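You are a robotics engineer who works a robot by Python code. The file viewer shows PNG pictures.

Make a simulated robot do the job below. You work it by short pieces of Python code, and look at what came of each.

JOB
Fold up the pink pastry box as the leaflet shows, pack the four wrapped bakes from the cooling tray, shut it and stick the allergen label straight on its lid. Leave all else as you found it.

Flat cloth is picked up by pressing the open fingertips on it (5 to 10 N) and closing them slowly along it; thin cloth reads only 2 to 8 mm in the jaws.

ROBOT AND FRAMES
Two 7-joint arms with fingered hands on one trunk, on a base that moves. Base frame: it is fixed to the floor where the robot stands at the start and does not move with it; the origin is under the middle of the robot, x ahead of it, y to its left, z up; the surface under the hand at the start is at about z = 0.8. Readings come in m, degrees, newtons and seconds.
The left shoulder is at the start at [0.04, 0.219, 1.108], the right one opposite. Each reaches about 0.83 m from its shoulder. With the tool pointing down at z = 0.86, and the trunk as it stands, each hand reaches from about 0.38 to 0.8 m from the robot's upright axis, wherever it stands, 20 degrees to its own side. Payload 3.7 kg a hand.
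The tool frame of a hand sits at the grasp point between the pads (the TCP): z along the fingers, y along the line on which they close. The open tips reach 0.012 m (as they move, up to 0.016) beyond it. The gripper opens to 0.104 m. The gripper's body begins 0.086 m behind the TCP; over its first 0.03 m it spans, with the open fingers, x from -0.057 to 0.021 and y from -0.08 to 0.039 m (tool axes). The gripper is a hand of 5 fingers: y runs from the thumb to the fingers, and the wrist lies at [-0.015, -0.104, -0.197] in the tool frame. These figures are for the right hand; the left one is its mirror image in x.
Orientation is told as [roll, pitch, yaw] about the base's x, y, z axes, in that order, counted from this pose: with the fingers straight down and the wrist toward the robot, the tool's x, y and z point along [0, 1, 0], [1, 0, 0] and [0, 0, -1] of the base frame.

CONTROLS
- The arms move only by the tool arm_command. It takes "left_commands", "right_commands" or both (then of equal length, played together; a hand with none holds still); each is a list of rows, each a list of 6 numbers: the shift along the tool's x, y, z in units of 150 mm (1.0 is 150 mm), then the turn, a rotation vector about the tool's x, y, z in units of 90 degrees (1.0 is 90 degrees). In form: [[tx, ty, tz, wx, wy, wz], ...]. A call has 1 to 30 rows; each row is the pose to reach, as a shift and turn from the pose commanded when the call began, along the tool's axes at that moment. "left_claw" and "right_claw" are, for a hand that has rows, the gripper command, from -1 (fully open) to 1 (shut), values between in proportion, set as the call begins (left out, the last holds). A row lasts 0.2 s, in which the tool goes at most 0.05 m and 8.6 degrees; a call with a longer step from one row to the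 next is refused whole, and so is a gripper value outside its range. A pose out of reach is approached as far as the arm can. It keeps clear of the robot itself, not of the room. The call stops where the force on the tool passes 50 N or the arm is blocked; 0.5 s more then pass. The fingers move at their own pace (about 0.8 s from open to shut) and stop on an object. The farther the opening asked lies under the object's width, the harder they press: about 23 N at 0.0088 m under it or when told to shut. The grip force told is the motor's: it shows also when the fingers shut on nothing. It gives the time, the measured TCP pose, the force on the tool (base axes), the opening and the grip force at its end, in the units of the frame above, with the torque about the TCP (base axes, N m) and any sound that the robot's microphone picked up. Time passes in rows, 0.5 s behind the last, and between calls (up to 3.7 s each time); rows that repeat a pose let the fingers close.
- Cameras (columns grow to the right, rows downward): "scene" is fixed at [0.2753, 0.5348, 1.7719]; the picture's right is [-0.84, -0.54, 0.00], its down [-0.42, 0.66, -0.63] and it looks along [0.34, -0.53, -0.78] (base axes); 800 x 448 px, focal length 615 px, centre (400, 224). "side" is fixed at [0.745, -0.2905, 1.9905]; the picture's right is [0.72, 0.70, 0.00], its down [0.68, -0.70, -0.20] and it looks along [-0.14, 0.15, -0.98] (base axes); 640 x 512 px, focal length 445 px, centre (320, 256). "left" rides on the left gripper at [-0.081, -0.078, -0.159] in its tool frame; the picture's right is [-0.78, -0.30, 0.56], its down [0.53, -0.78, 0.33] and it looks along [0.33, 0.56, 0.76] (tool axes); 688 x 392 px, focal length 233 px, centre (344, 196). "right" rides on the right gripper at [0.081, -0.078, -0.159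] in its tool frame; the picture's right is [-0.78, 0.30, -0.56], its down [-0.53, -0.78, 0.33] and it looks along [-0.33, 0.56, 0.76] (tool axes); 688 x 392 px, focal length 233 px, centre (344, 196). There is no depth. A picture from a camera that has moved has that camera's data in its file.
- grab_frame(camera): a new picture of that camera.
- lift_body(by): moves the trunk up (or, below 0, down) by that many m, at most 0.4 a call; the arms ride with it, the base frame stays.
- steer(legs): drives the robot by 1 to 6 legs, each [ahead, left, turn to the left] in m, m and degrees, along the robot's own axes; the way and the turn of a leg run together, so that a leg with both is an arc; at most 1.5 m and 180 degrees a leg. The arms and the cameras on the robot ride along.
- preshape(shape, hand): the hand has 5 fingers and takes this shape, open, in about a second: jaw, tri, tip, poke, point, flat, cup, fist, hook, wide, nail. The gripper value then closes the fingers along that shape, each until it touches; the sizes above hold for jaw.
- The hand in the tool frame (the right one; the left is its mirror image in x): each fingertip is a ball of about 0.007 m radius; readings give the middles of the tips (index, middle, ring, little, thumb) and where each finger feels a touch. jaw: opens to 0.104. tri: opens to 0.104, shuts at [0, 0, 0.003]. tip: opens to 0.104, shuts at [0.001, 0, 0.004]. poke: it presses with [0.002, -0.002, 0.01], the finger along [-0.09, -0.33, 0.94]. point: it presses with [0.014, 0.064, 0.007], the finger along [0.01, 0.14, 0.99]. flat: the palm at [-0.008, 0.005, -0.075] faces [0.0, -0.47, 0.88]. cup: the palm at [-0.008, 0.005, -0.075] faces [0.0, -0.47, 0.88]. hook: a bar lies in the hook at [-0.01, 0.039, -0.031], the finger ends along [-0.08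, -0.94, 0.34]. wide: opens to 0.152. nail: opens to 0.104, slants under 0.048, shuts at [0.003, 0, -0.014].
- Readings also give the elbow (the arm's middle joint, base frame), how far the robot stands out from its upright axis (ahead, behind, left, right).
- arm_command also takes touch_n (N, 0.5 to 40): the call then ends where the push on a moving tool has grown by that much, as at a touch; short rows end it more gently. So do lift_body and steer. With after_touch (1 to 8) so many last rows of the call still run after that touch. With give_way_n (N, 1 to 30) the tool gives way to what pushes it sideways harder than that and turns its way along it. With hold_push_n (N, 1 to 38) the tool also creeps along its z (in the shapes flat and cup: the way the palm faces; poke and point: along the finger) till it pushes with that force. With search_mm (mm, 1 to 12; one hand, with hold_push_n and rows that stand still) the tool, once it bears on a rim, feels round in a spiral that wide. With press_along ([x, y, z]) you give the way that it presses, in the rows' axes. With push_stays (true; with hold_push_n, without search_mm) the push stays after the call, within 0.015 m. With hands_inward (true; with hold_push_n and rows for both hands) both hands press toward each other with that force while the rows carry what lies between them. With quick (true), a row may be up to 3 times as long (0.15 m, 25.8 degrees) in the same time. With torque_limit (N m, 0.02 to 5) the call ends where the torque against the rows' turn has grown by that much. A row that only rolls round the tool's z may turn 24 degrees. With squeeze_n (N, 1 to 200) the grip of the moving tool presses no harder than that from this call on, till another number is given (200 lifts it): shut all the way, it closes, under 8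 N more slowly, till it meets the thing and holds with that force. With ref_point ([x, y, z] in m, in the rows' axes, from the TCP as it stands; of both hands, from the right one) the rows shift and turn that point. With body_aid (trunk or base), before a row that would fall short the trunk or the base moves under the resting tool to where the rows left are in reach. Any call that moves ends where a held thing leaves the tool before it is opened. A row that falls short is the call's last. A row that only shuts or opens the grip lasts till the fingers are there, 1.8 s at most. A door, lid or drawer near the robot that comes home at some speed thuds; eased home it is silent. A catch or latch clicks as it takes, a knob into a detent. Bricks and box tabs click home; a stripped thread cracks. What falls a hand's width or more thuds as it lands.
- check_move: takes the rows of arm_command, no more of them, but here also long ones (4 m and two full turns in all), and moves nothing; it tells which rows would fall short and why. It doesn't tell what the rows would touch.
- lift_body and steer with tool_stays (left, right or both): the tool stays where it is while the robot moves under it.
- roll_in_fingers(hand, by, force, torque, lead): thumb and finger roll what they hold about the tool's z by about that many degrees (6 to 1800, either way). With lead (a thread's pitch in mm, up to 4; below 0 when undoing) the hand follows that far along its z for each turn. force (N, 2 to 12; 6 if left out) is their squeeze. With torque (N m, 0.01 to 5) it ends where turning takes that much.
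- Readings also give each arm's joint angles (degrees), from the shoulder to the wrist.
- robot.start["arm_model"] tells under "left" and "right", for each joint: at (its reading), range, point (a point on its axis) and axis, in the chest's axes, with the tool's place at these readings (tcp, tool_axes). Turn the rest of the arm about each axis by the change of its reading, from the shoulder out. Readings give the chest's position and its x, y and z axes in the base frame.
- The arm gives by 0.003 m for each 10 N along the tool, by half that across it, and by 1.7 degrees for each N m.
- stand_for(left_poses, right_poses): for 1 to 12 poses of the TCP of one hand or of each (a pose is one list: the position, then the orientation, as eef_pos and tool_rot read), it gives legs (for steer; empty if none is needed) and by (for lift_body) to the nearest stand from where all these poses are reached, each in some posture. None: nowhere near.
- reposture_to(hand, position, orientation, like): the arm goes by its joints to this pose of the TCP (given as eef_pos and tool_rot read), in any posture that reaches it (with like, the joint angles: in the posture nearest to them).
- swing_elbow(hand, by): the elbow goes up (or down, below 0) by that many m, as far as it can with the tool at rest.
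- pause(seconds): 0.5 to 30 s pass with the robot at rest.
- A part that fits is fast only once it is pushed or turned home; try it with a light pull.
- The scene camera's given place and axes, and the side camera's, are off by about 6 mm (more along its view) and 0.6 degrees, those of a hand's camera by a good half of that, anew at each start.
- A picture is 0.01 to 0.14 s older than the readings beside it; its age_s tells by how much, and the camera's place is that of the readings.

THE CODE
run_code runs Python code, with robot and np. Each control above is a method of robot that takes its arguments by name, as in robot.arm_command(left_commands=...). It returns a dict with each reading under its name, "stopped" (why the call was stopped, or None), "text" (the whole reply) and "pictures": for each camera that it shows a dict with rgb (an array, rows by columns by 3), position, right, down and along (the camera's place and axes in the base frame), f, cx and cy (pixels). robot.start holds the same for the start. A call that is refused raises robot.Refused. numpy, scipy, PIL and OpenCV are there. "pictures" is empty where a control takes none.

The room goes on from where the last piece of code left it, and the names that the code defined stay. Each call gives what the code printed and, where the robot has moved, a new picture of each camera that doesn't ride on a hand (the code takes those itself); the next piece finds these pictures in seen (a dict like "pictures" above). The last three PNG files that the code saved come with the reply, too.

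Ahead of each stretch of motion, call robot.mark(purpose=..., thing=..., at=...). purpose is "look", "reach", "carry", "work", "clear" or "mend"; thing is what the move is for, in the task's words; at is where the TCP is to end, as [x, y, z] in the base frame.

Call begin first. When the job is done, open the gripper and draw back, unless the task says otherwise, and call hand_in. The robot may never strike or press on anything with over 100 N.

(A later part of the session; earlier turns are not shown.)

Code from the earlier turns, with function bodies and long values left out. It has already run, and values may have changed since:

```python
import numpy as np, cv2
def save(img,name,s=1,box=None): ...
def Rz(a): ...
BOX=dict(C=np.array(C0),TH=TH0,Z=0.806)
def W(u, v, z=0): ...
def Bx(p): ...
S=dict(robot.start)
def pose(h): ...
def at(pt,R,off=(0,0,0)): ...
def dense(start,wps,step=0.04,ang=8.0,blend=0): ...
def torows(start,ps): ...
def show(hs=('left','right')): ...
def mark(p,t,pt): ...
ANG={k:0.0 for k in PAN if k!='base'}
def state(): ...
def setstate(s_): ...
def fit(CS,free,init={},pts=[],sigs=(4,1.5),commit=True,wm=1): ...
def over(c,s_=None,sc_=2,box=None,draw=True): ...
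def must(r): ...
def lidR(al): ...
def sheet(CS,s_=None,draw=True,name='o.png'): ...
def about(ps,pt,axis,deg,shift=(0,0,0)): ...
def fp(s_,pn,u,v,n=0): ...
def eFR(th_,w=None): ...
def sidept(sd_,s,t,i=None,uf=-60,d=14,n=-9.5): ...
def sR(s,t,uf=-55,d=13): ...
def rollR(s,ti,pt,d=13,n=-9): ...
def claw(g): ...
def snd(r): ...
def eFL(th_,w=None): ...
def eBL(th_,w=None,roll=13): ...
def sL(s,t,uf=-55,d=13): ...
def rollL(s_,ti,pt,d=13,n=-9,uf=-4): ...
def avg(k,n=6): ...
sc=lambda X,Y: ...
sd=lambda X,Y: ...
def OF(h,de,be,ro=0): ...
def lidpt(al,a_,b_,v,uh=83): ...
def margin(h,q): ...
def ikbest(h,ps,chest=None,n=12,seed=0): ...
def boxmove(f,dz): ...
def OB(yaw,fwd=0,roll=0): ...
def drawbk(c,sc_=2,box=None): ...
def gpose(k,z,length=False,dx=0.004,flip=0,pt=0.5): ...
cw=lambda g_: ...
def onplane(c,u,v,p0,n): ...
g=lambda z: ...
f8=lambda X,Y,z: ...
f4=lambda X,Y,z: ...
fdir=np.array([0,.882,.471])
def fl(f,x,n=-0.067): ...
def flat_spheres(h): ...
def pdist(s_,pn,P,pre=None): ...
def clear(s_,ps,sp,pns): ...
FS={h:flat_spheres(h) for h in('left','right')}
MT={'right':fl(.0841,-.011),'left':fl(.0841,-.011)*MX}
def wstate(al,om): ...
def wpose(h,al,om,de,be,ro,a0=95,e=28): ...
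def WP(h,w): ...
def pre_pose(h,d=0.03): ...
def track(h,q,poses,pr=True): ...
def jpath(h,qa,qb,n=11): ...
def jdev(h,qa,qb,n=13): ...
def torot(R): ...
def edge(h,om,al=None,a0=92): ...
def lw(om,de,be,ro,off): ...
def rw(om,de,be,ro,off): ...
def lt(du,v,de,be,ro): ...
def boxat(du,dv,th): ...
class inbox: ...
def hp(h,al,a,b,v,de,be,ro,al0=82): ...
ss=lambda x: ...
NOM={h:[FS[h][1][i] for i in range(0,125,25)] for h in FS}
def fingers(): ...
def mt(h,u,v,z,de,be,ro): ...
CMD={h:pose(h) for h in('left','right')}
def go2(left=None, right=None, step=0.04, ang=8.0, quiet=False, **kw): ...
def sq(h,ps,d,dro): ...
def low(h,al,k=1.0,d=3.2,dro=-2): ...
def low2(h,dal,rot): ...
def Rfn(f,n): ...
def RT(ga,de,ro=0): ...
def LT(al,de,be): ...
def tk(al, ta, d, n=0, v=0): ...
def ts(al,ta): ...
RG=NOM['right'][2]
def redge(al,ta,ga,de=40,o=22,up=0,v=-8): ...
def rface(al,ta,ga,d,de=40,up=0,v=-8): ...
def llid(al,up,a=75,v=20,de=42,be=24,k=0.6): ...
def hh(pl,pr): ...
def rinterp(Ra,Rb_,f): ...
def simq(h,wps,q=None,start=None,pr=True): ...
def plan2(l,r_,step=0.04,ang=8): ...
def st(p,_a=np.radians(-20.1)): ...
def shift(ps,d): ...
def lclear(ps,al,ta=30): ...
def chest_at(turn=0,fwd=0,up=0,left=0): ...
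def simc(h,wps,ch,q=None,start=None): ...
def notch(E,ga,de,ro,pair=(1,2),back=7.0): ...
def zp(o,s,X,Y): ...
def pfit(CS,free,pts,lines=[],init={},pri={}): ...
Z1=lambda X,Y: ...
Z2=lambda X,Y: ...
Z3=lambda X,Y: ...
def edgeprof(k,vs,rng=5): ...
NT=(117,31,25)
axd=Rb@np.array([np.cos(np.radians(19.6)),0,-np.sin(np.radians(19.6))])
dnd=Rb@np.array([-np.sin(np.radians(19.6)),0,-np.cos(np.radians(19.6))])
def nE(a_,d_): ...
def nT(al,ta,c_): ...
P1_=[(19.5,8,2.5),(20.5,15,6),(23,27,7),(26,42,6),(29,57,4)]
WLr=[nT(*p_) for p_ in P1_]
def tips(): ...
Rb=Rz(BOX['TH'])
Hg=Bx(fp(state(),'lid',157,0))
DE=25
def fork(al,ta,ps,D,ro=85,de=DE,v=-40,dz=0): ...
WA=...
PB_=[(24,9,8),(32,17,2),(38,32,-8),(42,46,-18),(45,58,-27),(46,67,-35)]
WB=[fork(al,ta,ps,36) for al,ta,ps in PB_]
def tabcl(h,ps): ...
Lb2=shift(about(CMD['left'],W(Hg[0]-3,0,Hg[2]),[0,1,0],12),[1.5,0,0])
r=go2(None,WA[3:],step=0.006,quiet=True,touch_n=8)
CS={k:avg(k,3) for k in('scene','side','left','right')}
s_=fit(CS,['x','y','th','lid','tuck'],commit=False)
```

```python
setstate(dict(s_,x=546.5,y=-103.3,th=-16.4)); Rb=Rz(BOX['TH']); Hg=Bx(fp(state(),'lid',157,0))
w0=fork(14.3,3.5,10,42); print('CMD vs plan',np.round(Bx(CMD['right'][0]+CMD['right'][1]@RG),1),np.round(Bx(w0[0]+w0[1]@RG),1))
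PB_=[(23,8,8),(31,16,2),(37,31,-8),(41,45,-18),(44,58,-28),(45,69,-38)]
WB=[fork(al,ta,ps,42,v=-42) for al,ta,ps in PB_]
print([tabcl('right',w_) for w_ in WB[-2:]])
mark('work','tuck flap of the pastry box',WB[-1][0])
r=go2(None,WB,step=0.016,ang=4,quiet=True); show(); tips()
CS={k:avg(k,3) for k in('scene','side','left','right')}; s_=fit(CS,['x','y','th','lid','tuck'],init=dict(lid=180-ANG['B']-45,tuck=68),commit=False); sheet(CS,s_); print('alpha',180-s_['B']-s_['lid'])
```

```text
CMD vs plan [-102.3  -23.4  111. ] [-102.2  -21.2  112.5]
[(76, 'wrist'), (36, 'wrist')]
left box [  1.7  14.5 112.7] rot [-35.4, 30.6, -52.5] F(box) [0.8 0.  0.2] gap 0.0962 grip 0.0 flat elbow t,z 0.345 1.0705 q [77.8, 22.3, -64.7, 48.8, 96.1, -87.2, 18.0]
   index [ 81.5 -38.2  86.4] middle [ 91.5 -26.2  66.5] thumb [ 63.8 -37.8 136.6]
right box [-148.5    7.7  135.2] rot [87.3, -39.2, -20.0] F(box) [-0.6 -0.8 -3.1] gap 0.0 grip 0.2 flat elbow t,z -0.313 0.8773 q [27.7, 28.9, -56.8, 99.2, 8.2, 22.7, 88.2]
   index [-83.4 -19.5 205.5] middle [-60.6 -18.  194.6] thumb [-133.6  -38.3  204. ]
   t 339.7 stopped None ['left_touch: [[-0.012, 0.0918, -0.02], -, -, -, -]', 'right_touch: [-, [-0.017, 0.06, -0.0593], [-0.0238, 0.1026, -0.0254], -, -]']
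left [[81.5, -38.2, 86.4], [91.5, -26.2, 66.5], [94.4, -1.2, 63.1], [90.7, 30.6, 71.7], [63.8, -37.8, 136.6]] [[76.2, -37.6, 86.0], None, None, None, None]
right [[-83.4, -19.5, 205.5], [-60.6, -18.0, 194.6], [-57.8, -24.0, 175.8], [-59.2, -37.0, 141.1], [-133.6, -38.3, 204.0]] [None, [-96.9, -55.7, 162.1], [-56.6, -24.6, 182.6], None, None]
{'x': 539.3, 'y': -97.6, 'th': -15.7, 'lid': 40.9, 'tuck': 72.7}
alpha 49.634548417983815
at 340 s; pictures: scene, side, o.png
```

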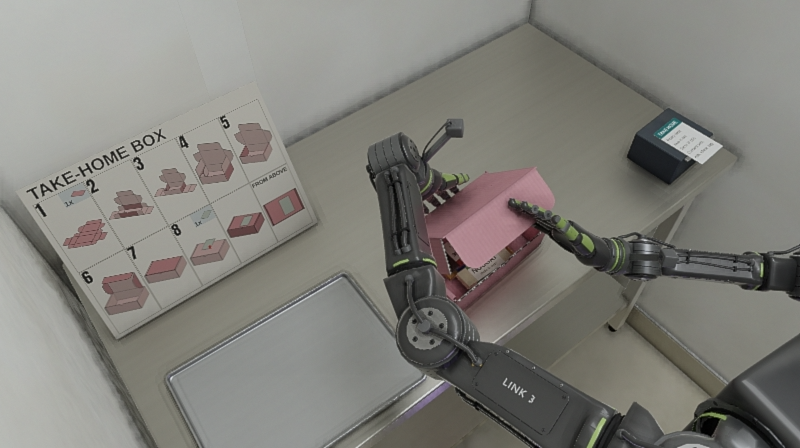

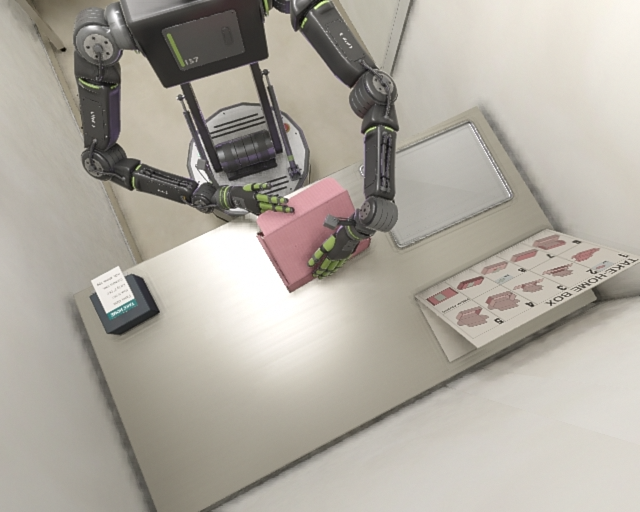

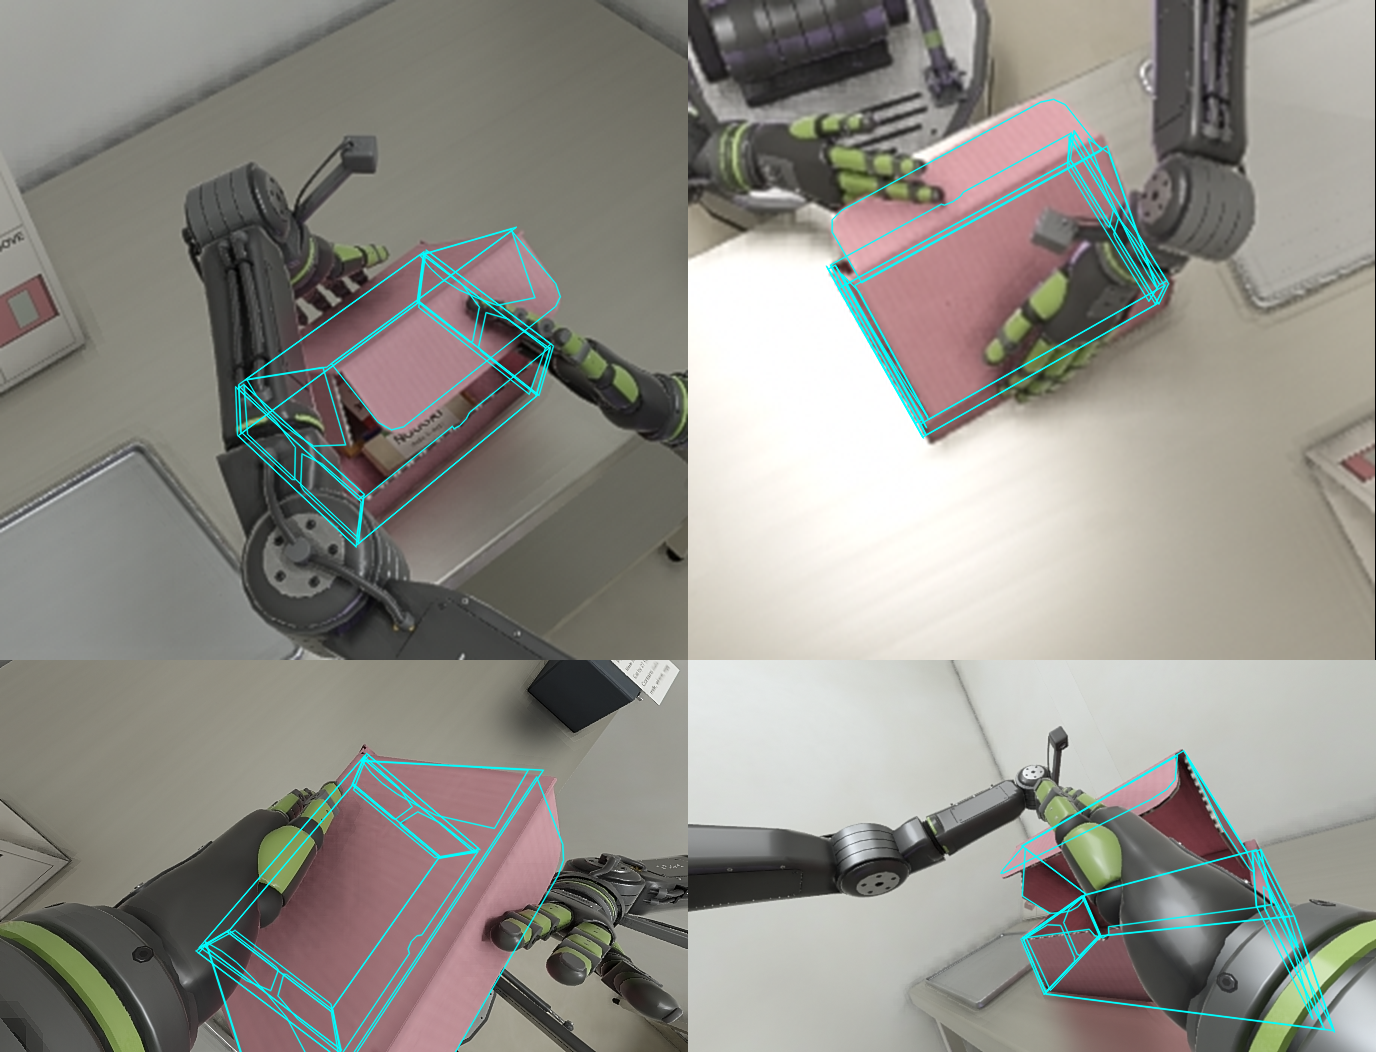

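```python
s2=fit(CS,['x','y','th','lid','tuck','ry','rx','dz'],init=dict(s_,x=548,y=-103,lid=46,tuck=75,ry=0,rx=0,dz=0),commit=False)
A=over(CS['scene'],s2,5,(375,155,575,325),False); save(A,'z1.png')
B_=over(CS['side'],s2,5,(245,165,380,300),False); C_=over(CS['right'],s2,2,(300,60,660,392),False); save(np.hstack([B_[:664],C_]),'z2.png')
sheet(CS,s2,name='z3.png')
```

```text
{'x': 544.4, 'y': -98.9, 'th': -15.1, 'lid': 43.2, 'tuck': 74.0, 'ry': -2.8, 'rx': -0.3, 'dz': 7.2}
at 340 s; pictures: z1.png, z2.png, z3.png
```

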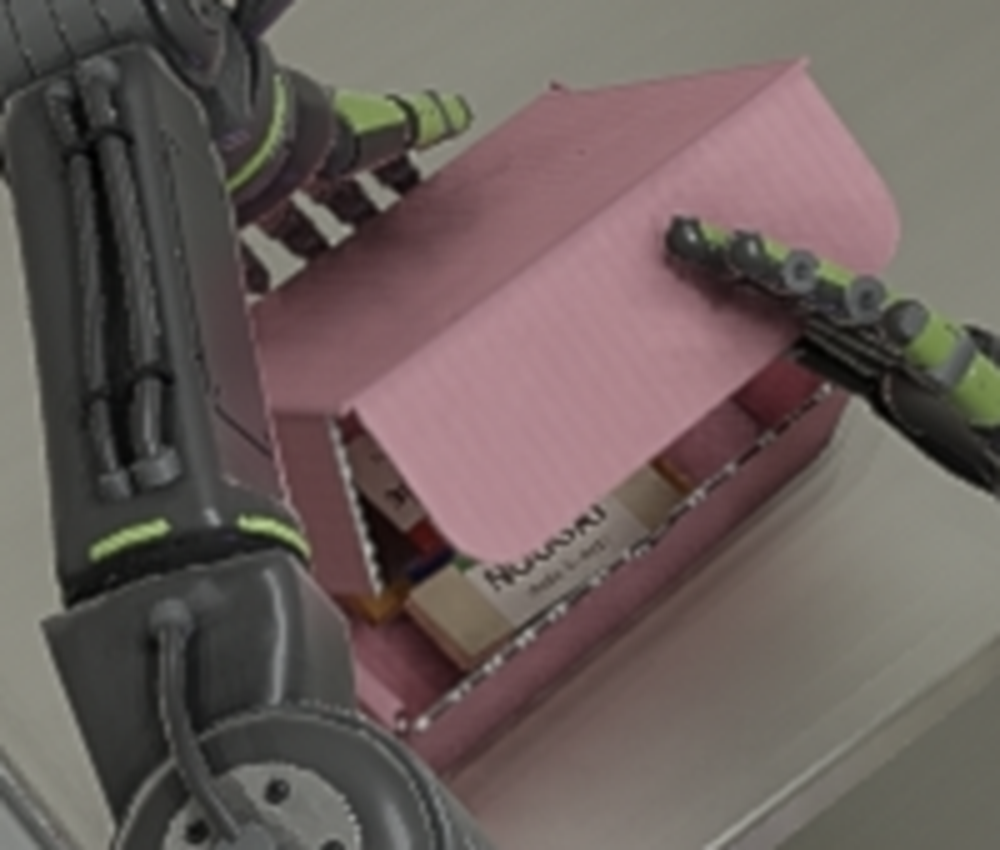

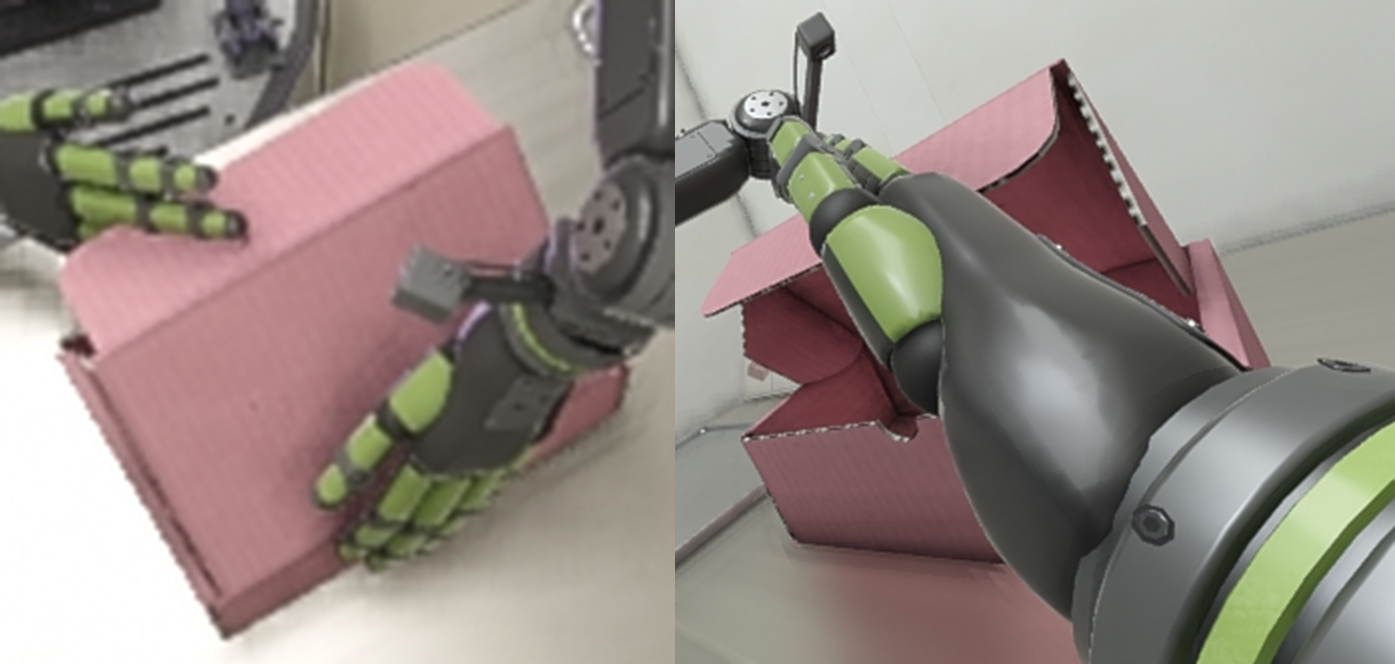

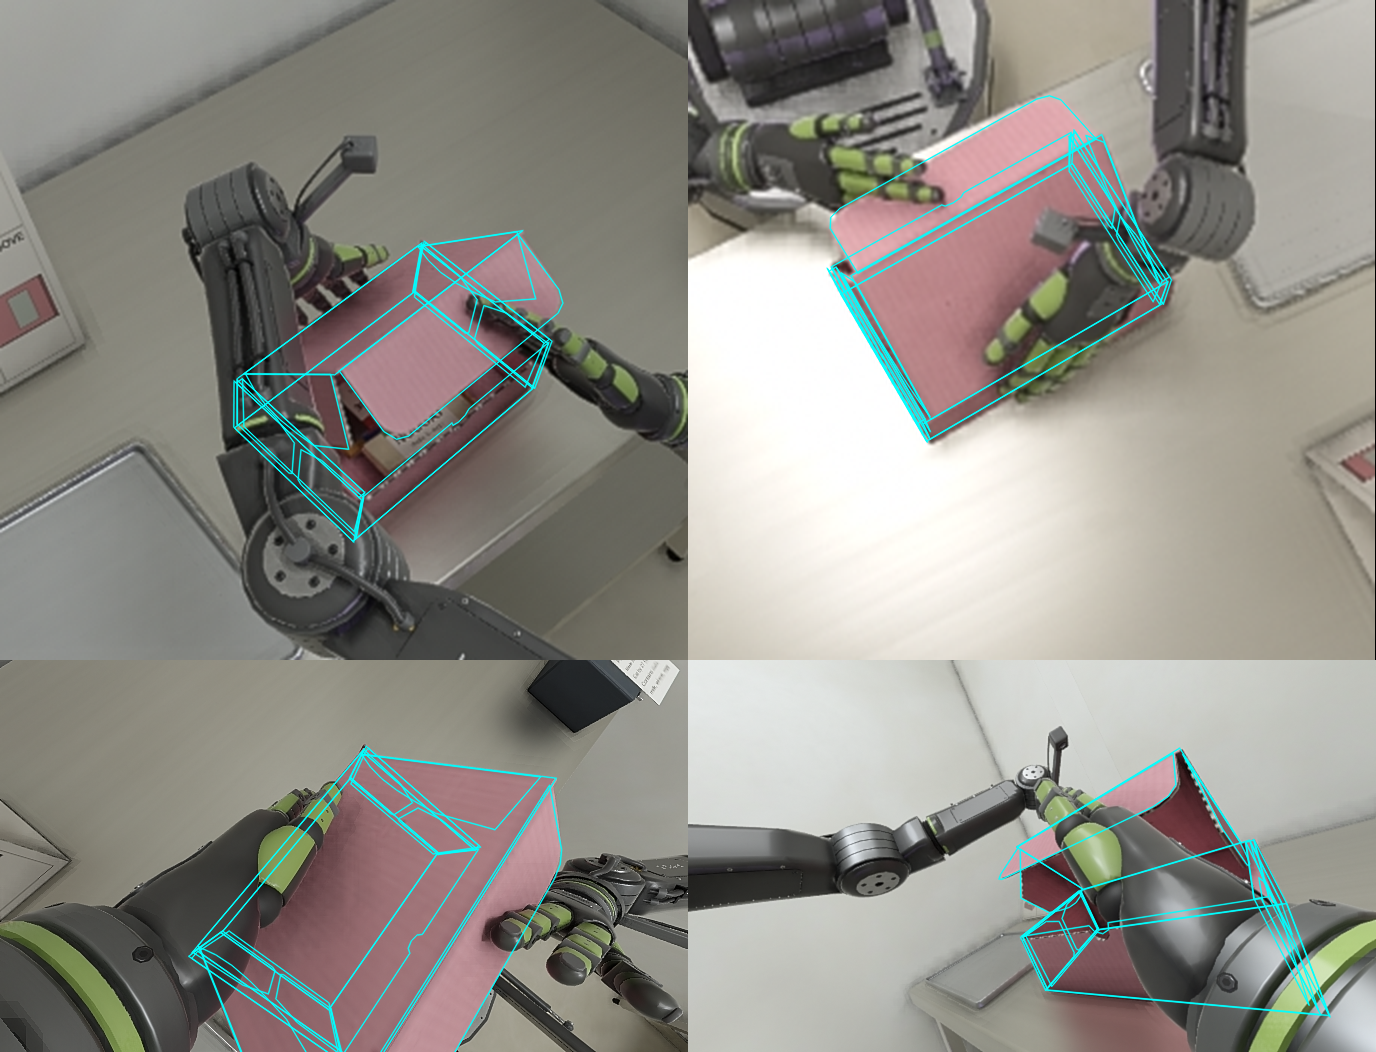

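```python
setstate(dict(s2,x=545.0,y=-99.3,th=-15.3)); Rb=Rz(BOX['TH']); Hg=Bx(fp(state(),'lid',157,0))
def Mv(h,pt):
    p,R=pose(h); return np.round(Rb.T@(np.array(S[h+'_wrist_torque'])+np.cross(p-pt,S[h+'_contact_force'])),2)
Ec=CMD['right'][0]+CMD['right'][1]@(NOM['right'][2]+np.array([0.0102,0,0])-fdir*0.0463); print('fork point',np.round(Bx(Ec),1),'plan',np.round(Bx(tk(46,69,74,0,-42)),1),'M',Mv('right',Ec))
v_=Bx(Ec)[1]
WB=[fork(45.5,65,-30,42,v=v_,de=25),fork(44,59,-21,42,v=v_,de=23),fork(42.5,54,-13,42,v=v_,de=21)]
mark('work','tuck flap of the pastry box',WB[-1][0])
r=go2(None,WB+WB[-1:]*2,step=0.016,ang=4,quiet=True); show(); tips(); print('M',Mv('right',tk(42.5,54,55,0,v_)))
CS={k:avg(k,3) for k in('scene','side','left','right')}; s2=fit(CS,['x','y','th','lid','tuck','ry','dz'],init=dict(lid=180-ANG['B']-42,tuck=54),commit=False); sheet(CS,s2); print('alpha',180-s2['B']-s2['lid'])
```

```text
fork point [-95.  -43.6 156.8] plan [-95.4 -42.  159.9] M [-0.26  0.38 -0.02]
left box [  4.   11.2 113.9] rot [-35.7, 30.7, -52.6] F(box) [-0.4 -0.2 -0.7] gap 0.0 grip 0.1 flat elbow t,z 0.345 1.0684 q [77.8, 22.2, -64.8, 48.5, 96.1, -87.4, 17.9]
   index [ 85.3 -43.8  88. ] middle [ 92.9 -31.3  67.5] thumb [ 65.3 -42.2 137.7]
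right box [-161.     7.9  171.1] rot [87.1, -15.4, -22.4] F(box) [-0.4 -0.1  0.8] gap 0.0 grip 0.1 flat elbow t,z -0.331 0.8815 q [26.0, 32.3, -52.9, 118.1, 18.2, -8.3, 98.4]
   index [-75.2 -26.  208.6] middle [-56.5 -33.7 190.3] thumb [-122.8  -42.   227. ]
   t 342.6 stopped None ['right_touch: [-, [-0.0185, 0.053, -0.0707], -, -, -]']
left [[85.3, -43.8, 88.0], [92.9, -31.3, 67.5], [96.2, -6.4, 63.9], [94.7, 24.3, 72.8], [65.3, -42.2, 137.7]] [[77.4, -42.3, 87.0], None, None, None, None]
right [[-75.2, -26.0, 208.6], [-56.5, -33.7, 190.3], [-62.5, -30.5, 167.8], [-80.0, -41.6, 139.5], [-122.8, -42.0, 227.0]] [None, [-115.2, -69.9, 170.8], None, None, None]
M [0.04 0.01 0.03]
{'x': 539.0, 'y': -98.9, 'th': -16.5, 'lid': 48.7, 'tuck': 51.1, 'ry': -0.3, 'dz': 0.2}
alpha 41.83114356990647
at 343 s; pictures: scene, side, o.png
```

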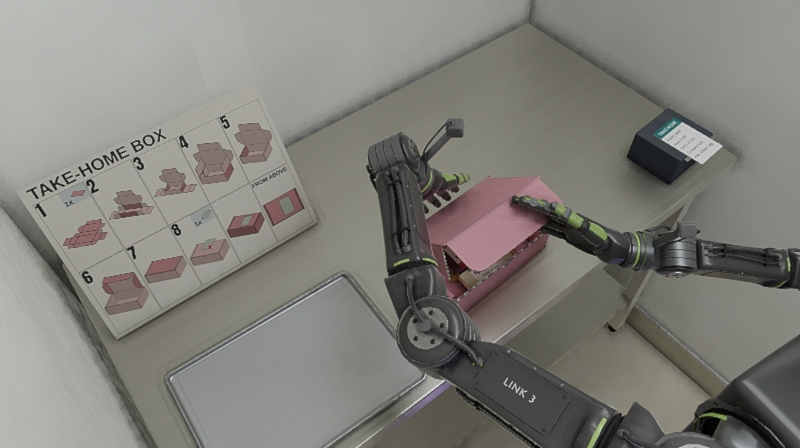

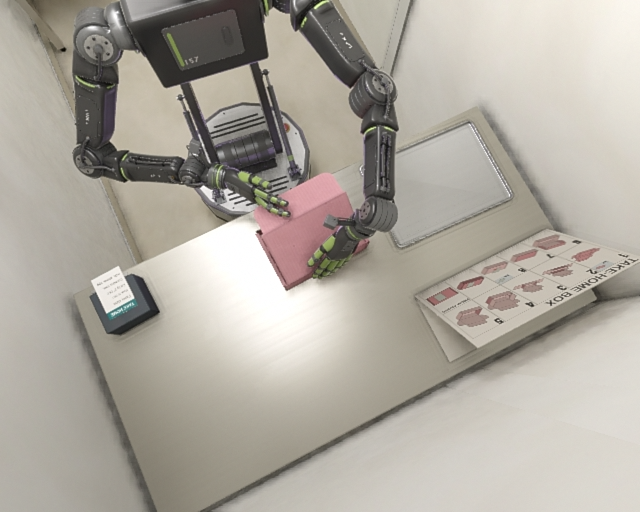

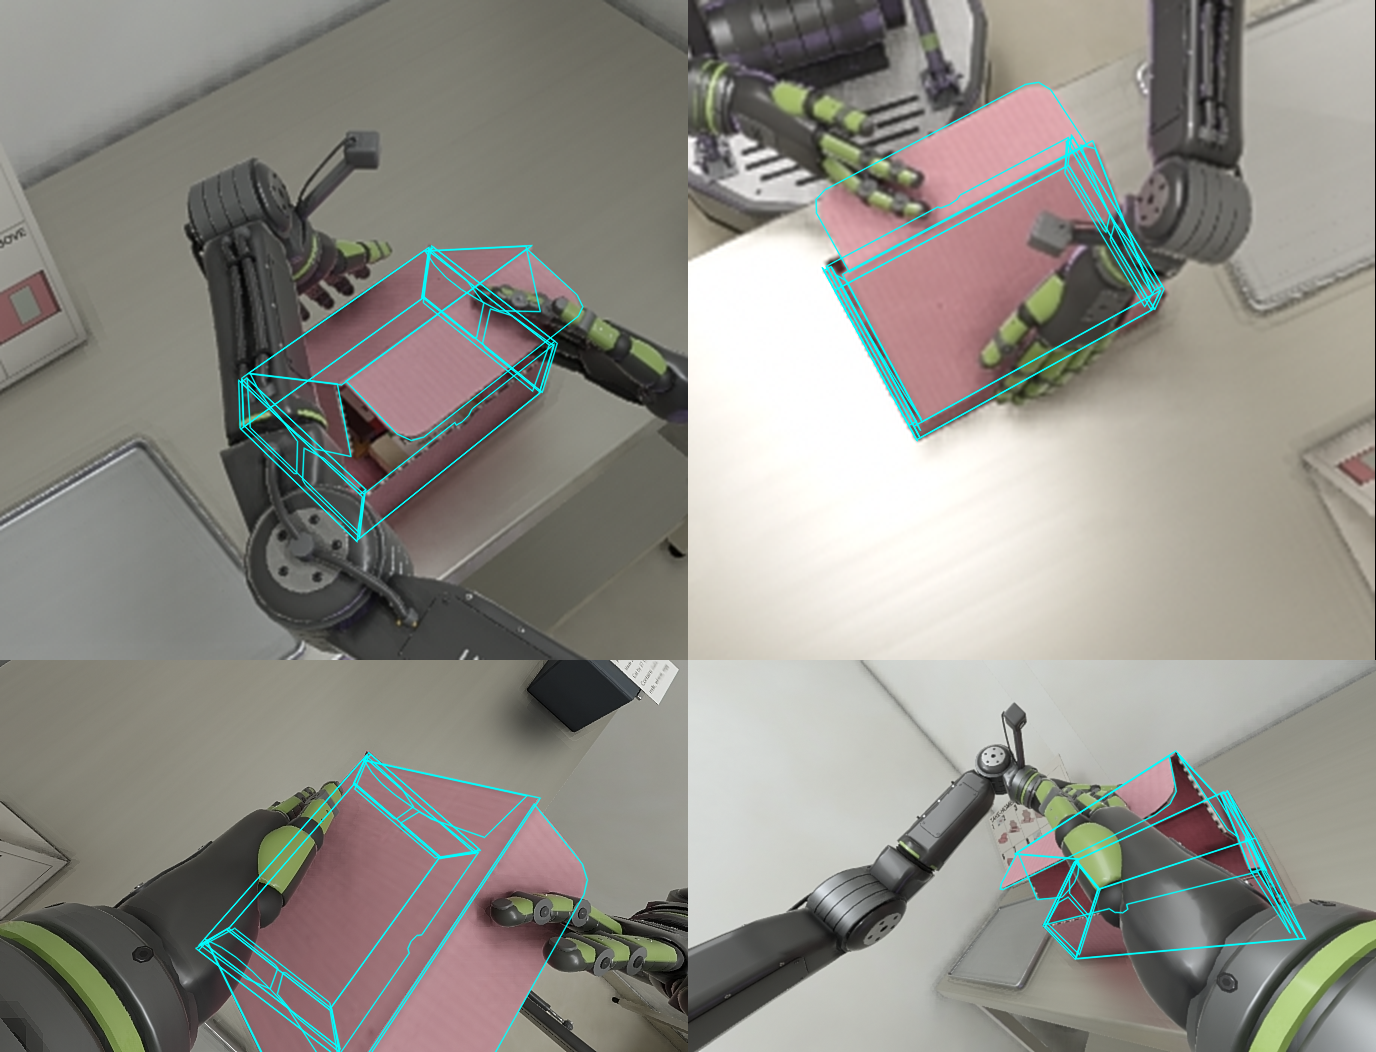

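```python
setstate(s2); Rb=Rz(BOX['TH']); Hg=Bx(fp(state(),'lid',157,0))
f_=CMD['right'][1]@fdir; f_=Rb.T@f_; f_[2]=np.hypot(f_[0],0)*np.tan(np.radians(11)); f_/=np.linalg.norm(f_); print(f_)
WB=[shift(CMD['right'],-f_*d_) for d_ in(8,28)]
mark('clear','tuck flap of the pastry box',WB[-1][0])
r=go2(None,WB,step=0.008,quiet=True); show(['right']); tips(); print('M',Mv('right',tk(42.5,54,55,0,v_)))
CS={k:avg(k,3) for k in('scene','side','left','right')}; s2=fit(CS,['x','y','th','lid','tuck'],commit=False); sheet(CS,s2); print('alpha',180-s2['B']-s2['lid'])
```

```text
[0.90821649 0.37944255 0.1765394 ]
right box [-180.4   -4.2  166.4] rot [87.1, -15.3, -22.4] F(box) [0.  0.3 0.5] gap 0.0 grip 0.0 flat elbow t,z -0.341 0.8811 q [21.0, 35.3, -51.0, 122.6, 17.3, -7.9, 97.6]
   index [-93.8 -36.4 203.7] middle [-78.6 -34.8 185.5] thumb [-141.1  -53.4  222.2]
   t 343.8 stopped None []
left [[91.9, -40.6, 88.0], [99.3, -27.9, 67.5], [102.1, -3.0, 64.0], [100.0, 27.6, 72.9], [71.8, -39.5, 137.6]] [[84.0, -39.3, 87.0], None, None, None, None]
right [[-93.8, -36.4, 203.7], [-78.6, -34.8, 185.5], [-81.1, -40.2, 161.2], [-98.4, -52.1, 134.7], [-141.1, -53.4, 222.2]] [None, [-133.0, -81.1, 166.0], None, None, None]
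M [ 0.03 -0.   -0.03]
{'x': 538.4, 'y': -98.8, 'th': -16.6, 'lid': 49.9, 'tuck': 47.6}
alpha 40.672061596003275
at 344 s; pictures: scene, side, o.png
```

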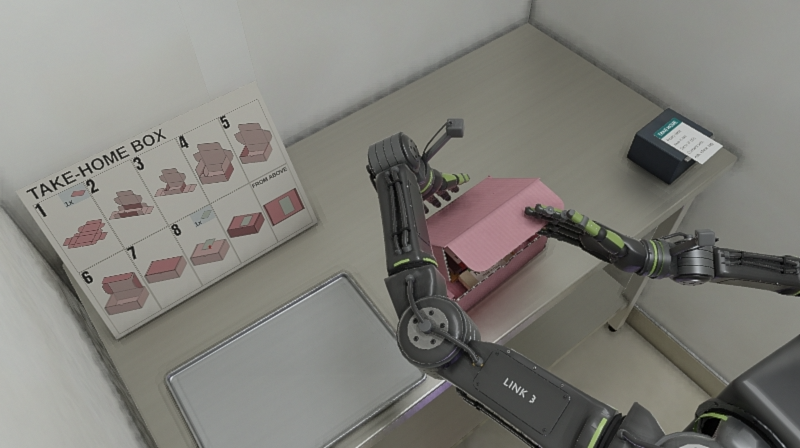

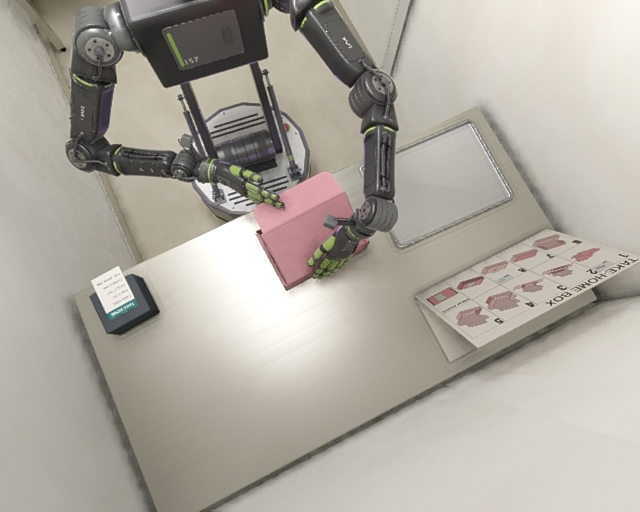

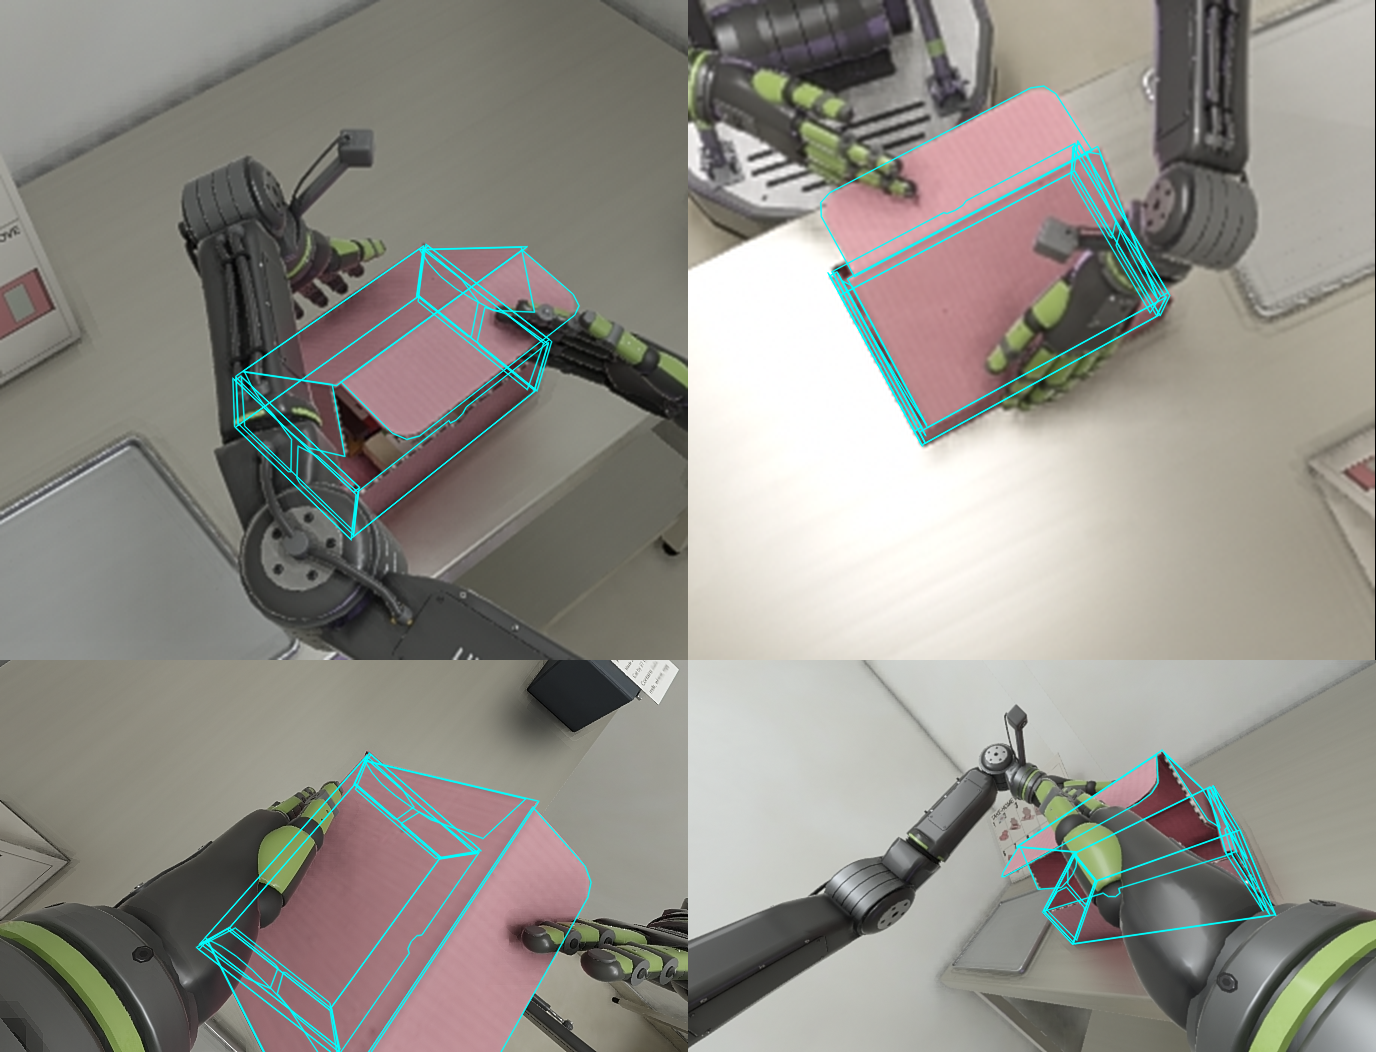

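```python
setstate(s2); Rb=Rz(BOX['TH']); Hg=Bx(fp(state(),'lid',157,0))
def ln(al,ta,ps,d,c_=0,up=0,de=6,v=-6): return shift(at(tk(al,ta,d,8.5+up,v),RT(90+ps,de,85),MT['right']),[c_,0,0])
a0,t0_=180-ANG['B']-ANG['lid'],ANG['tuck']
WA=[shift(CMD['right'],-f_*22),ln(a0,t0_,-2,68,0,2.5,14,-36),ln(a0,t0_,18,65,0,2,9,-18),ln(a0,t0_,33,62,0,1)]
WB=[ln(39.5,60,24,61,1.5),ln(37.5,74,10,60,3),ln(35.5,88,-2,59,4),ln(33.5,97,0,57,4)]
for w_,(al,ta) in zip(WA+WB,[(a0,t0_)]*4+[(39.5,60),(37.5,74),(35.5,88),(33.5,97)]):
    P_=np.array([w_[0]+w_[1]@t for t in NOM['right'][:4]]); print(np.round(pdist(ts(al,ta),'tuck',P_)[1][:,[0,2]]-[311,0],1).tolist(),round(clear(ts(al,ta),w_,FS['right'],['F'])['F'][0]))
print(simq('right',WA[2:]+WB)[:2])
Lb3=shift(CMD['left'],[-7.5,0,0])
r=robot.check_move(right_commands=torows(CMD['right'],dense(CMD['right'],WA+WB,0.04,8))); print(r['text'][:100])
```

```text
[[73.3, -30.5], [59.9, -9.3], [65.9, 12.5], [86.3, 37.7]] 58
[[77.4, -34.5], [68.0, -11.0], [78.7, 9.1], [105.0, 29.8]] 75
[[65.8, -35.8], [65.0, -10.5], [82.2, 4.6], [114.6, 14.8]] 86
[[56.2, -34.1], [62.0, -9.5], [82.7, 0.5], [116.8, 1.8]] 90
[[51.8, -32.1], [59.6, -8.0], [81.0, 0.3], [115.1, -1.1]] 70
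[[49.0, -30.5], [57.6, -6.7], [79.3, 0.8], [113.3, -1.8]] 45
[[46.3, -28.5], [56.6, -5.3], [78.7, 0.7], [112.5, -4.3]] 22
[[40.0, -25.2], [55.2, -4.9], [78.2, -4.0], [110.0, -16.5]] 11
   right [ 25.  12. -46. 139.  12. -73. 116.] elbow [ 0.03 -0.25  0.85] t -0.23
   right [ 36.   0. -43. 133.  20. -96. 123.] elbow [ 0.11 -0.22  0.88] t -0.17
   right [ 28.   7. -49. 135.   9. -80. 120.] elbow [ 0.06 -0.24  0.85] t -0.20
   right [ 16.  15. -54. 132.  -7. -54. 119.] elbow [-0.01 -0.25  0.83] t -0.24
   right [  7.  16. -52. 123. -22. -30. 120.] elbow [-0.06 -0.23  0.82] t -0.24
   right [  8.  16. -52. 122. -20. -31. 120.] elbow [-0.05 -0.23  0.82] t -0.24
(5, np.float64(0.0))
every row is in reach
right fingertips at the last pose, as now bent (base frame): [[0.452, -0.078,
at 344 s; pictures: scene, side
```

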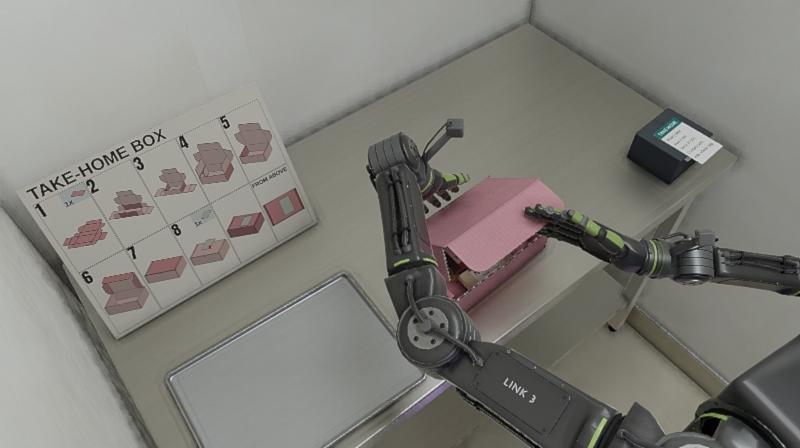

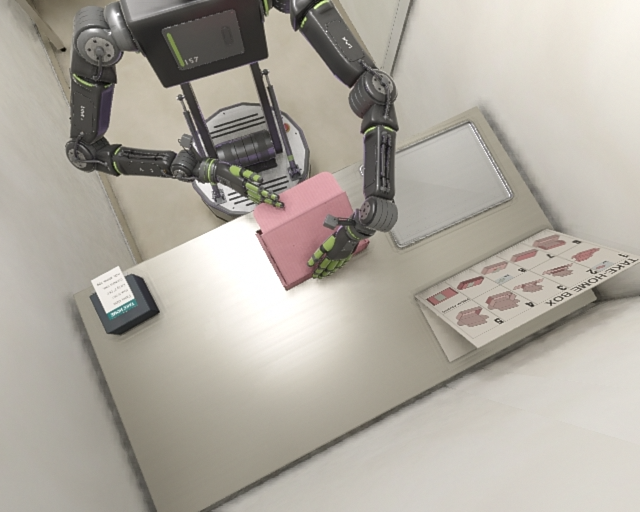

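```python
WA=[shift(CMD['right'],-f_*22),ln(a0,t0_,-2,68,0,2.5,14,-36),ln(a0,t0_,17,65,0,2,9,-14),ln(40.5,52,22,63,0.5,0)]
WB=[ln(39.5,62,19,61,1.5),ln(37.5,74,9,60,3),ln(35.5,88,-1,59,4),ln(33.5,97,1,57,4)]
mark('reach','face of the tuck flap',WA[-1][0])
r=must(go2([Lb3],WA,step=0.014,ang=5,quiet=True))
mark('work','tuck flap of the pastry box',WB[-1][0])
r=go2(None,WB,step=0.008,ang=4,quiet=True); show(); tips()
CS={k:avg(k,4) for k in('scene','side','left','right')}; s2=fit(CS,['x','y','th','lid','tuck'],init=dict(lid=180-ANG['B']-33,tuck=96),commit=False); sheet(CS,s2); print('alpha',180-s2['B']-s2['lid'])
```

```text
left box [  4.7  13.5 112.5] rot [-35.4, 30.5, -52.3] F(box) [4.2 0.8 0.1] gap 0.0 grip 0.1 flat elbow t,z 0.355 1.0654 q [77.0, 23.8, -64.6, 52.1, 95.9, -86.8, 19.9]
   index [ 89.  -40.1  87.4] middle [ 95.7 -26.   67.4] thumb [ 67.2 -38.3 136.5]
right box [-168.9   51.6  122.3] rot [84.8, -2.2, -39.3] F(box) [-3.5 -1.1  0.7] gap 0.0 grip 0.1 flat elbow t,z -0.236 0.8227 q [9.7, 16.3, -53.8, 122.4, -21.6, -33.4, 121.7]
   index [-89.4  -6.  139.3] middle [-79.9  -6.4 111.3] thumb [-134.2   -9.6  168.5]
   t 349.9 stopped None ['left_touch: [-, [0.0094, 0.0999, -0.019], -, [0.0543, 0.071, -0.0334], -]', 'right_touch: [-, [-0.0221, 0.11, -0.0181], -, -, -]']
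left [[89.0, -40.1, 87.4], [95.7, -26.0, 67.4], [97.6, -1.5, 63.0], [95.3, 29.0, 71.9], [67.2, -38.3, 136.5]] [None, [89.6, -24.5, 70.4], None, [89.7, 30.8, 72.8], None]
right [[-89.4, -6.0, 139.3], [-79.9, -6.4, 111.3], [-88.9, -10.5, 99.8], [-113.8, -16.1, 73.4], [-134.2, -9.6, 168.5]] [None, [-74.5, -9.6, 106.2], None, None, None]
{'x': 547.8, 'y': -99.4, 'th': -16.6, 'lid': 62.0, 'tuck': 91.0}
alpha 28.571963025183763
at 350 s; pictures: scene, side, o.png
```

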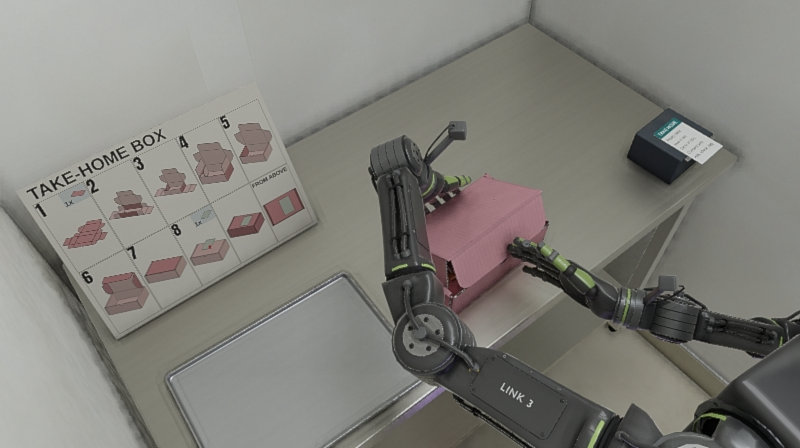

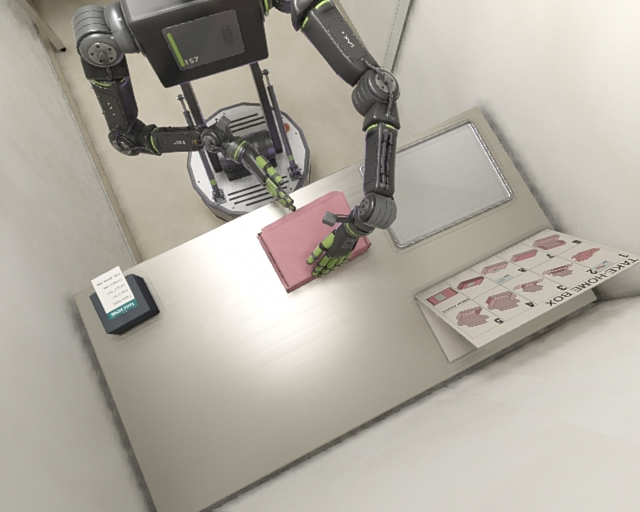

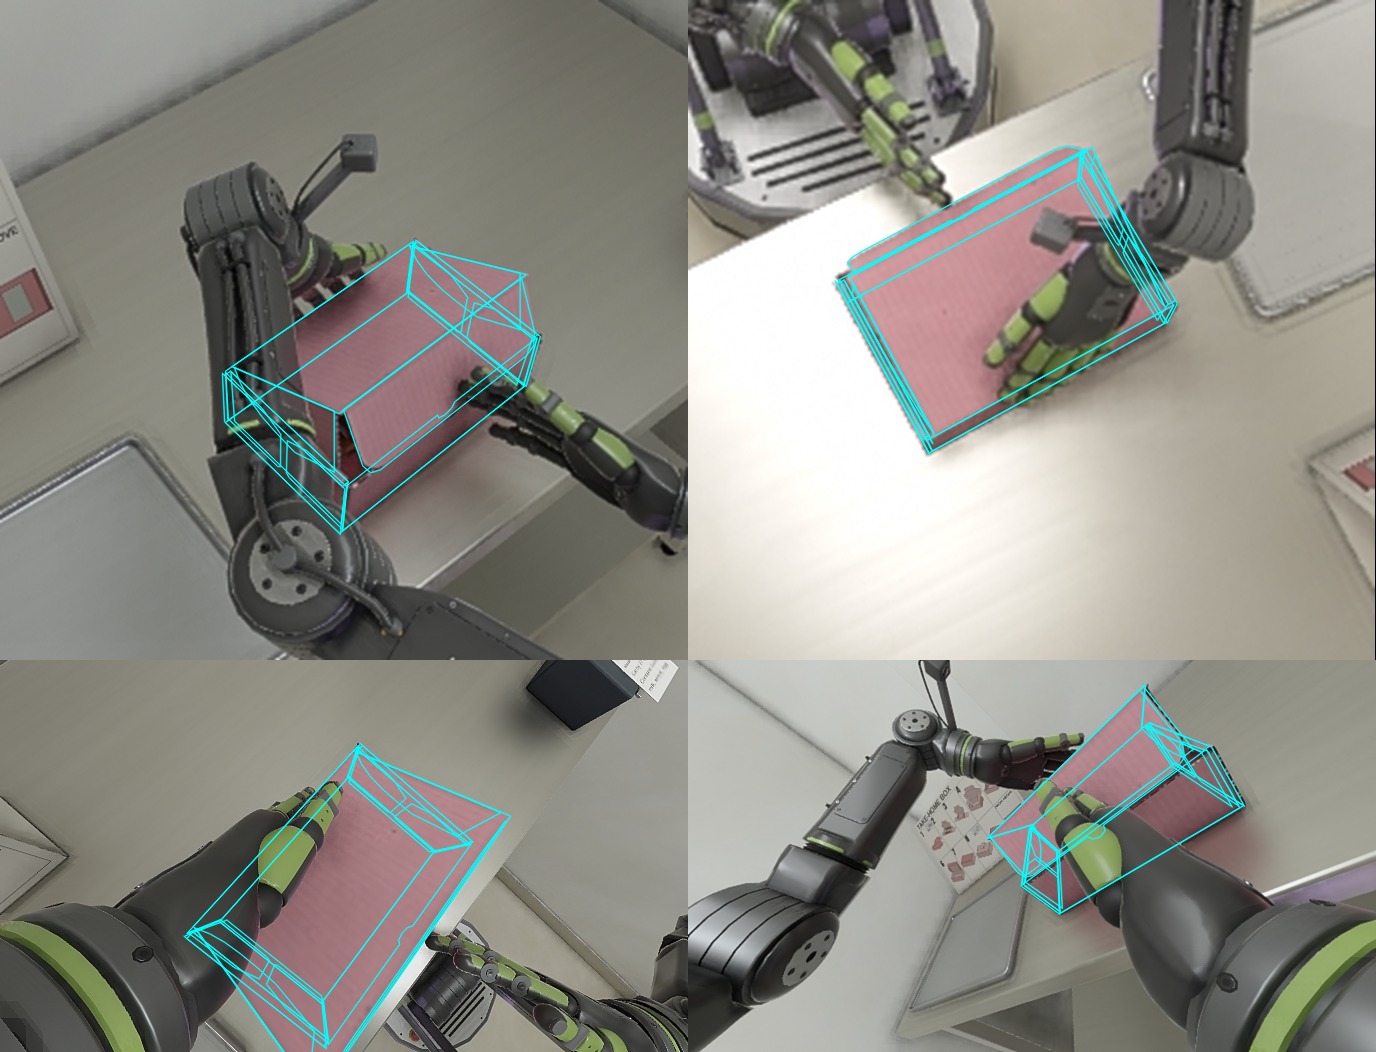

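```python
A=over(CS['scene'],s2,7,(425,180,560,325),False); save(A,'z1.png')
C_=over(CS['right'],s2,6,(420,15,570,160),False); D_=over(CS['right'],s2,6,(285,140,375,285),False); save(np.hstack([C_,D_]),'z2.png')
C_=over(CS['right'],s2,6,(420,15,570,160),True); D_=over(CS['right'],s2,6,(285,140,375,285),True); save(np.hstack([C_,D_]),'z3.png')
```

```text
at 350 s; pictures: z1.png, z2.png, z3.png
```

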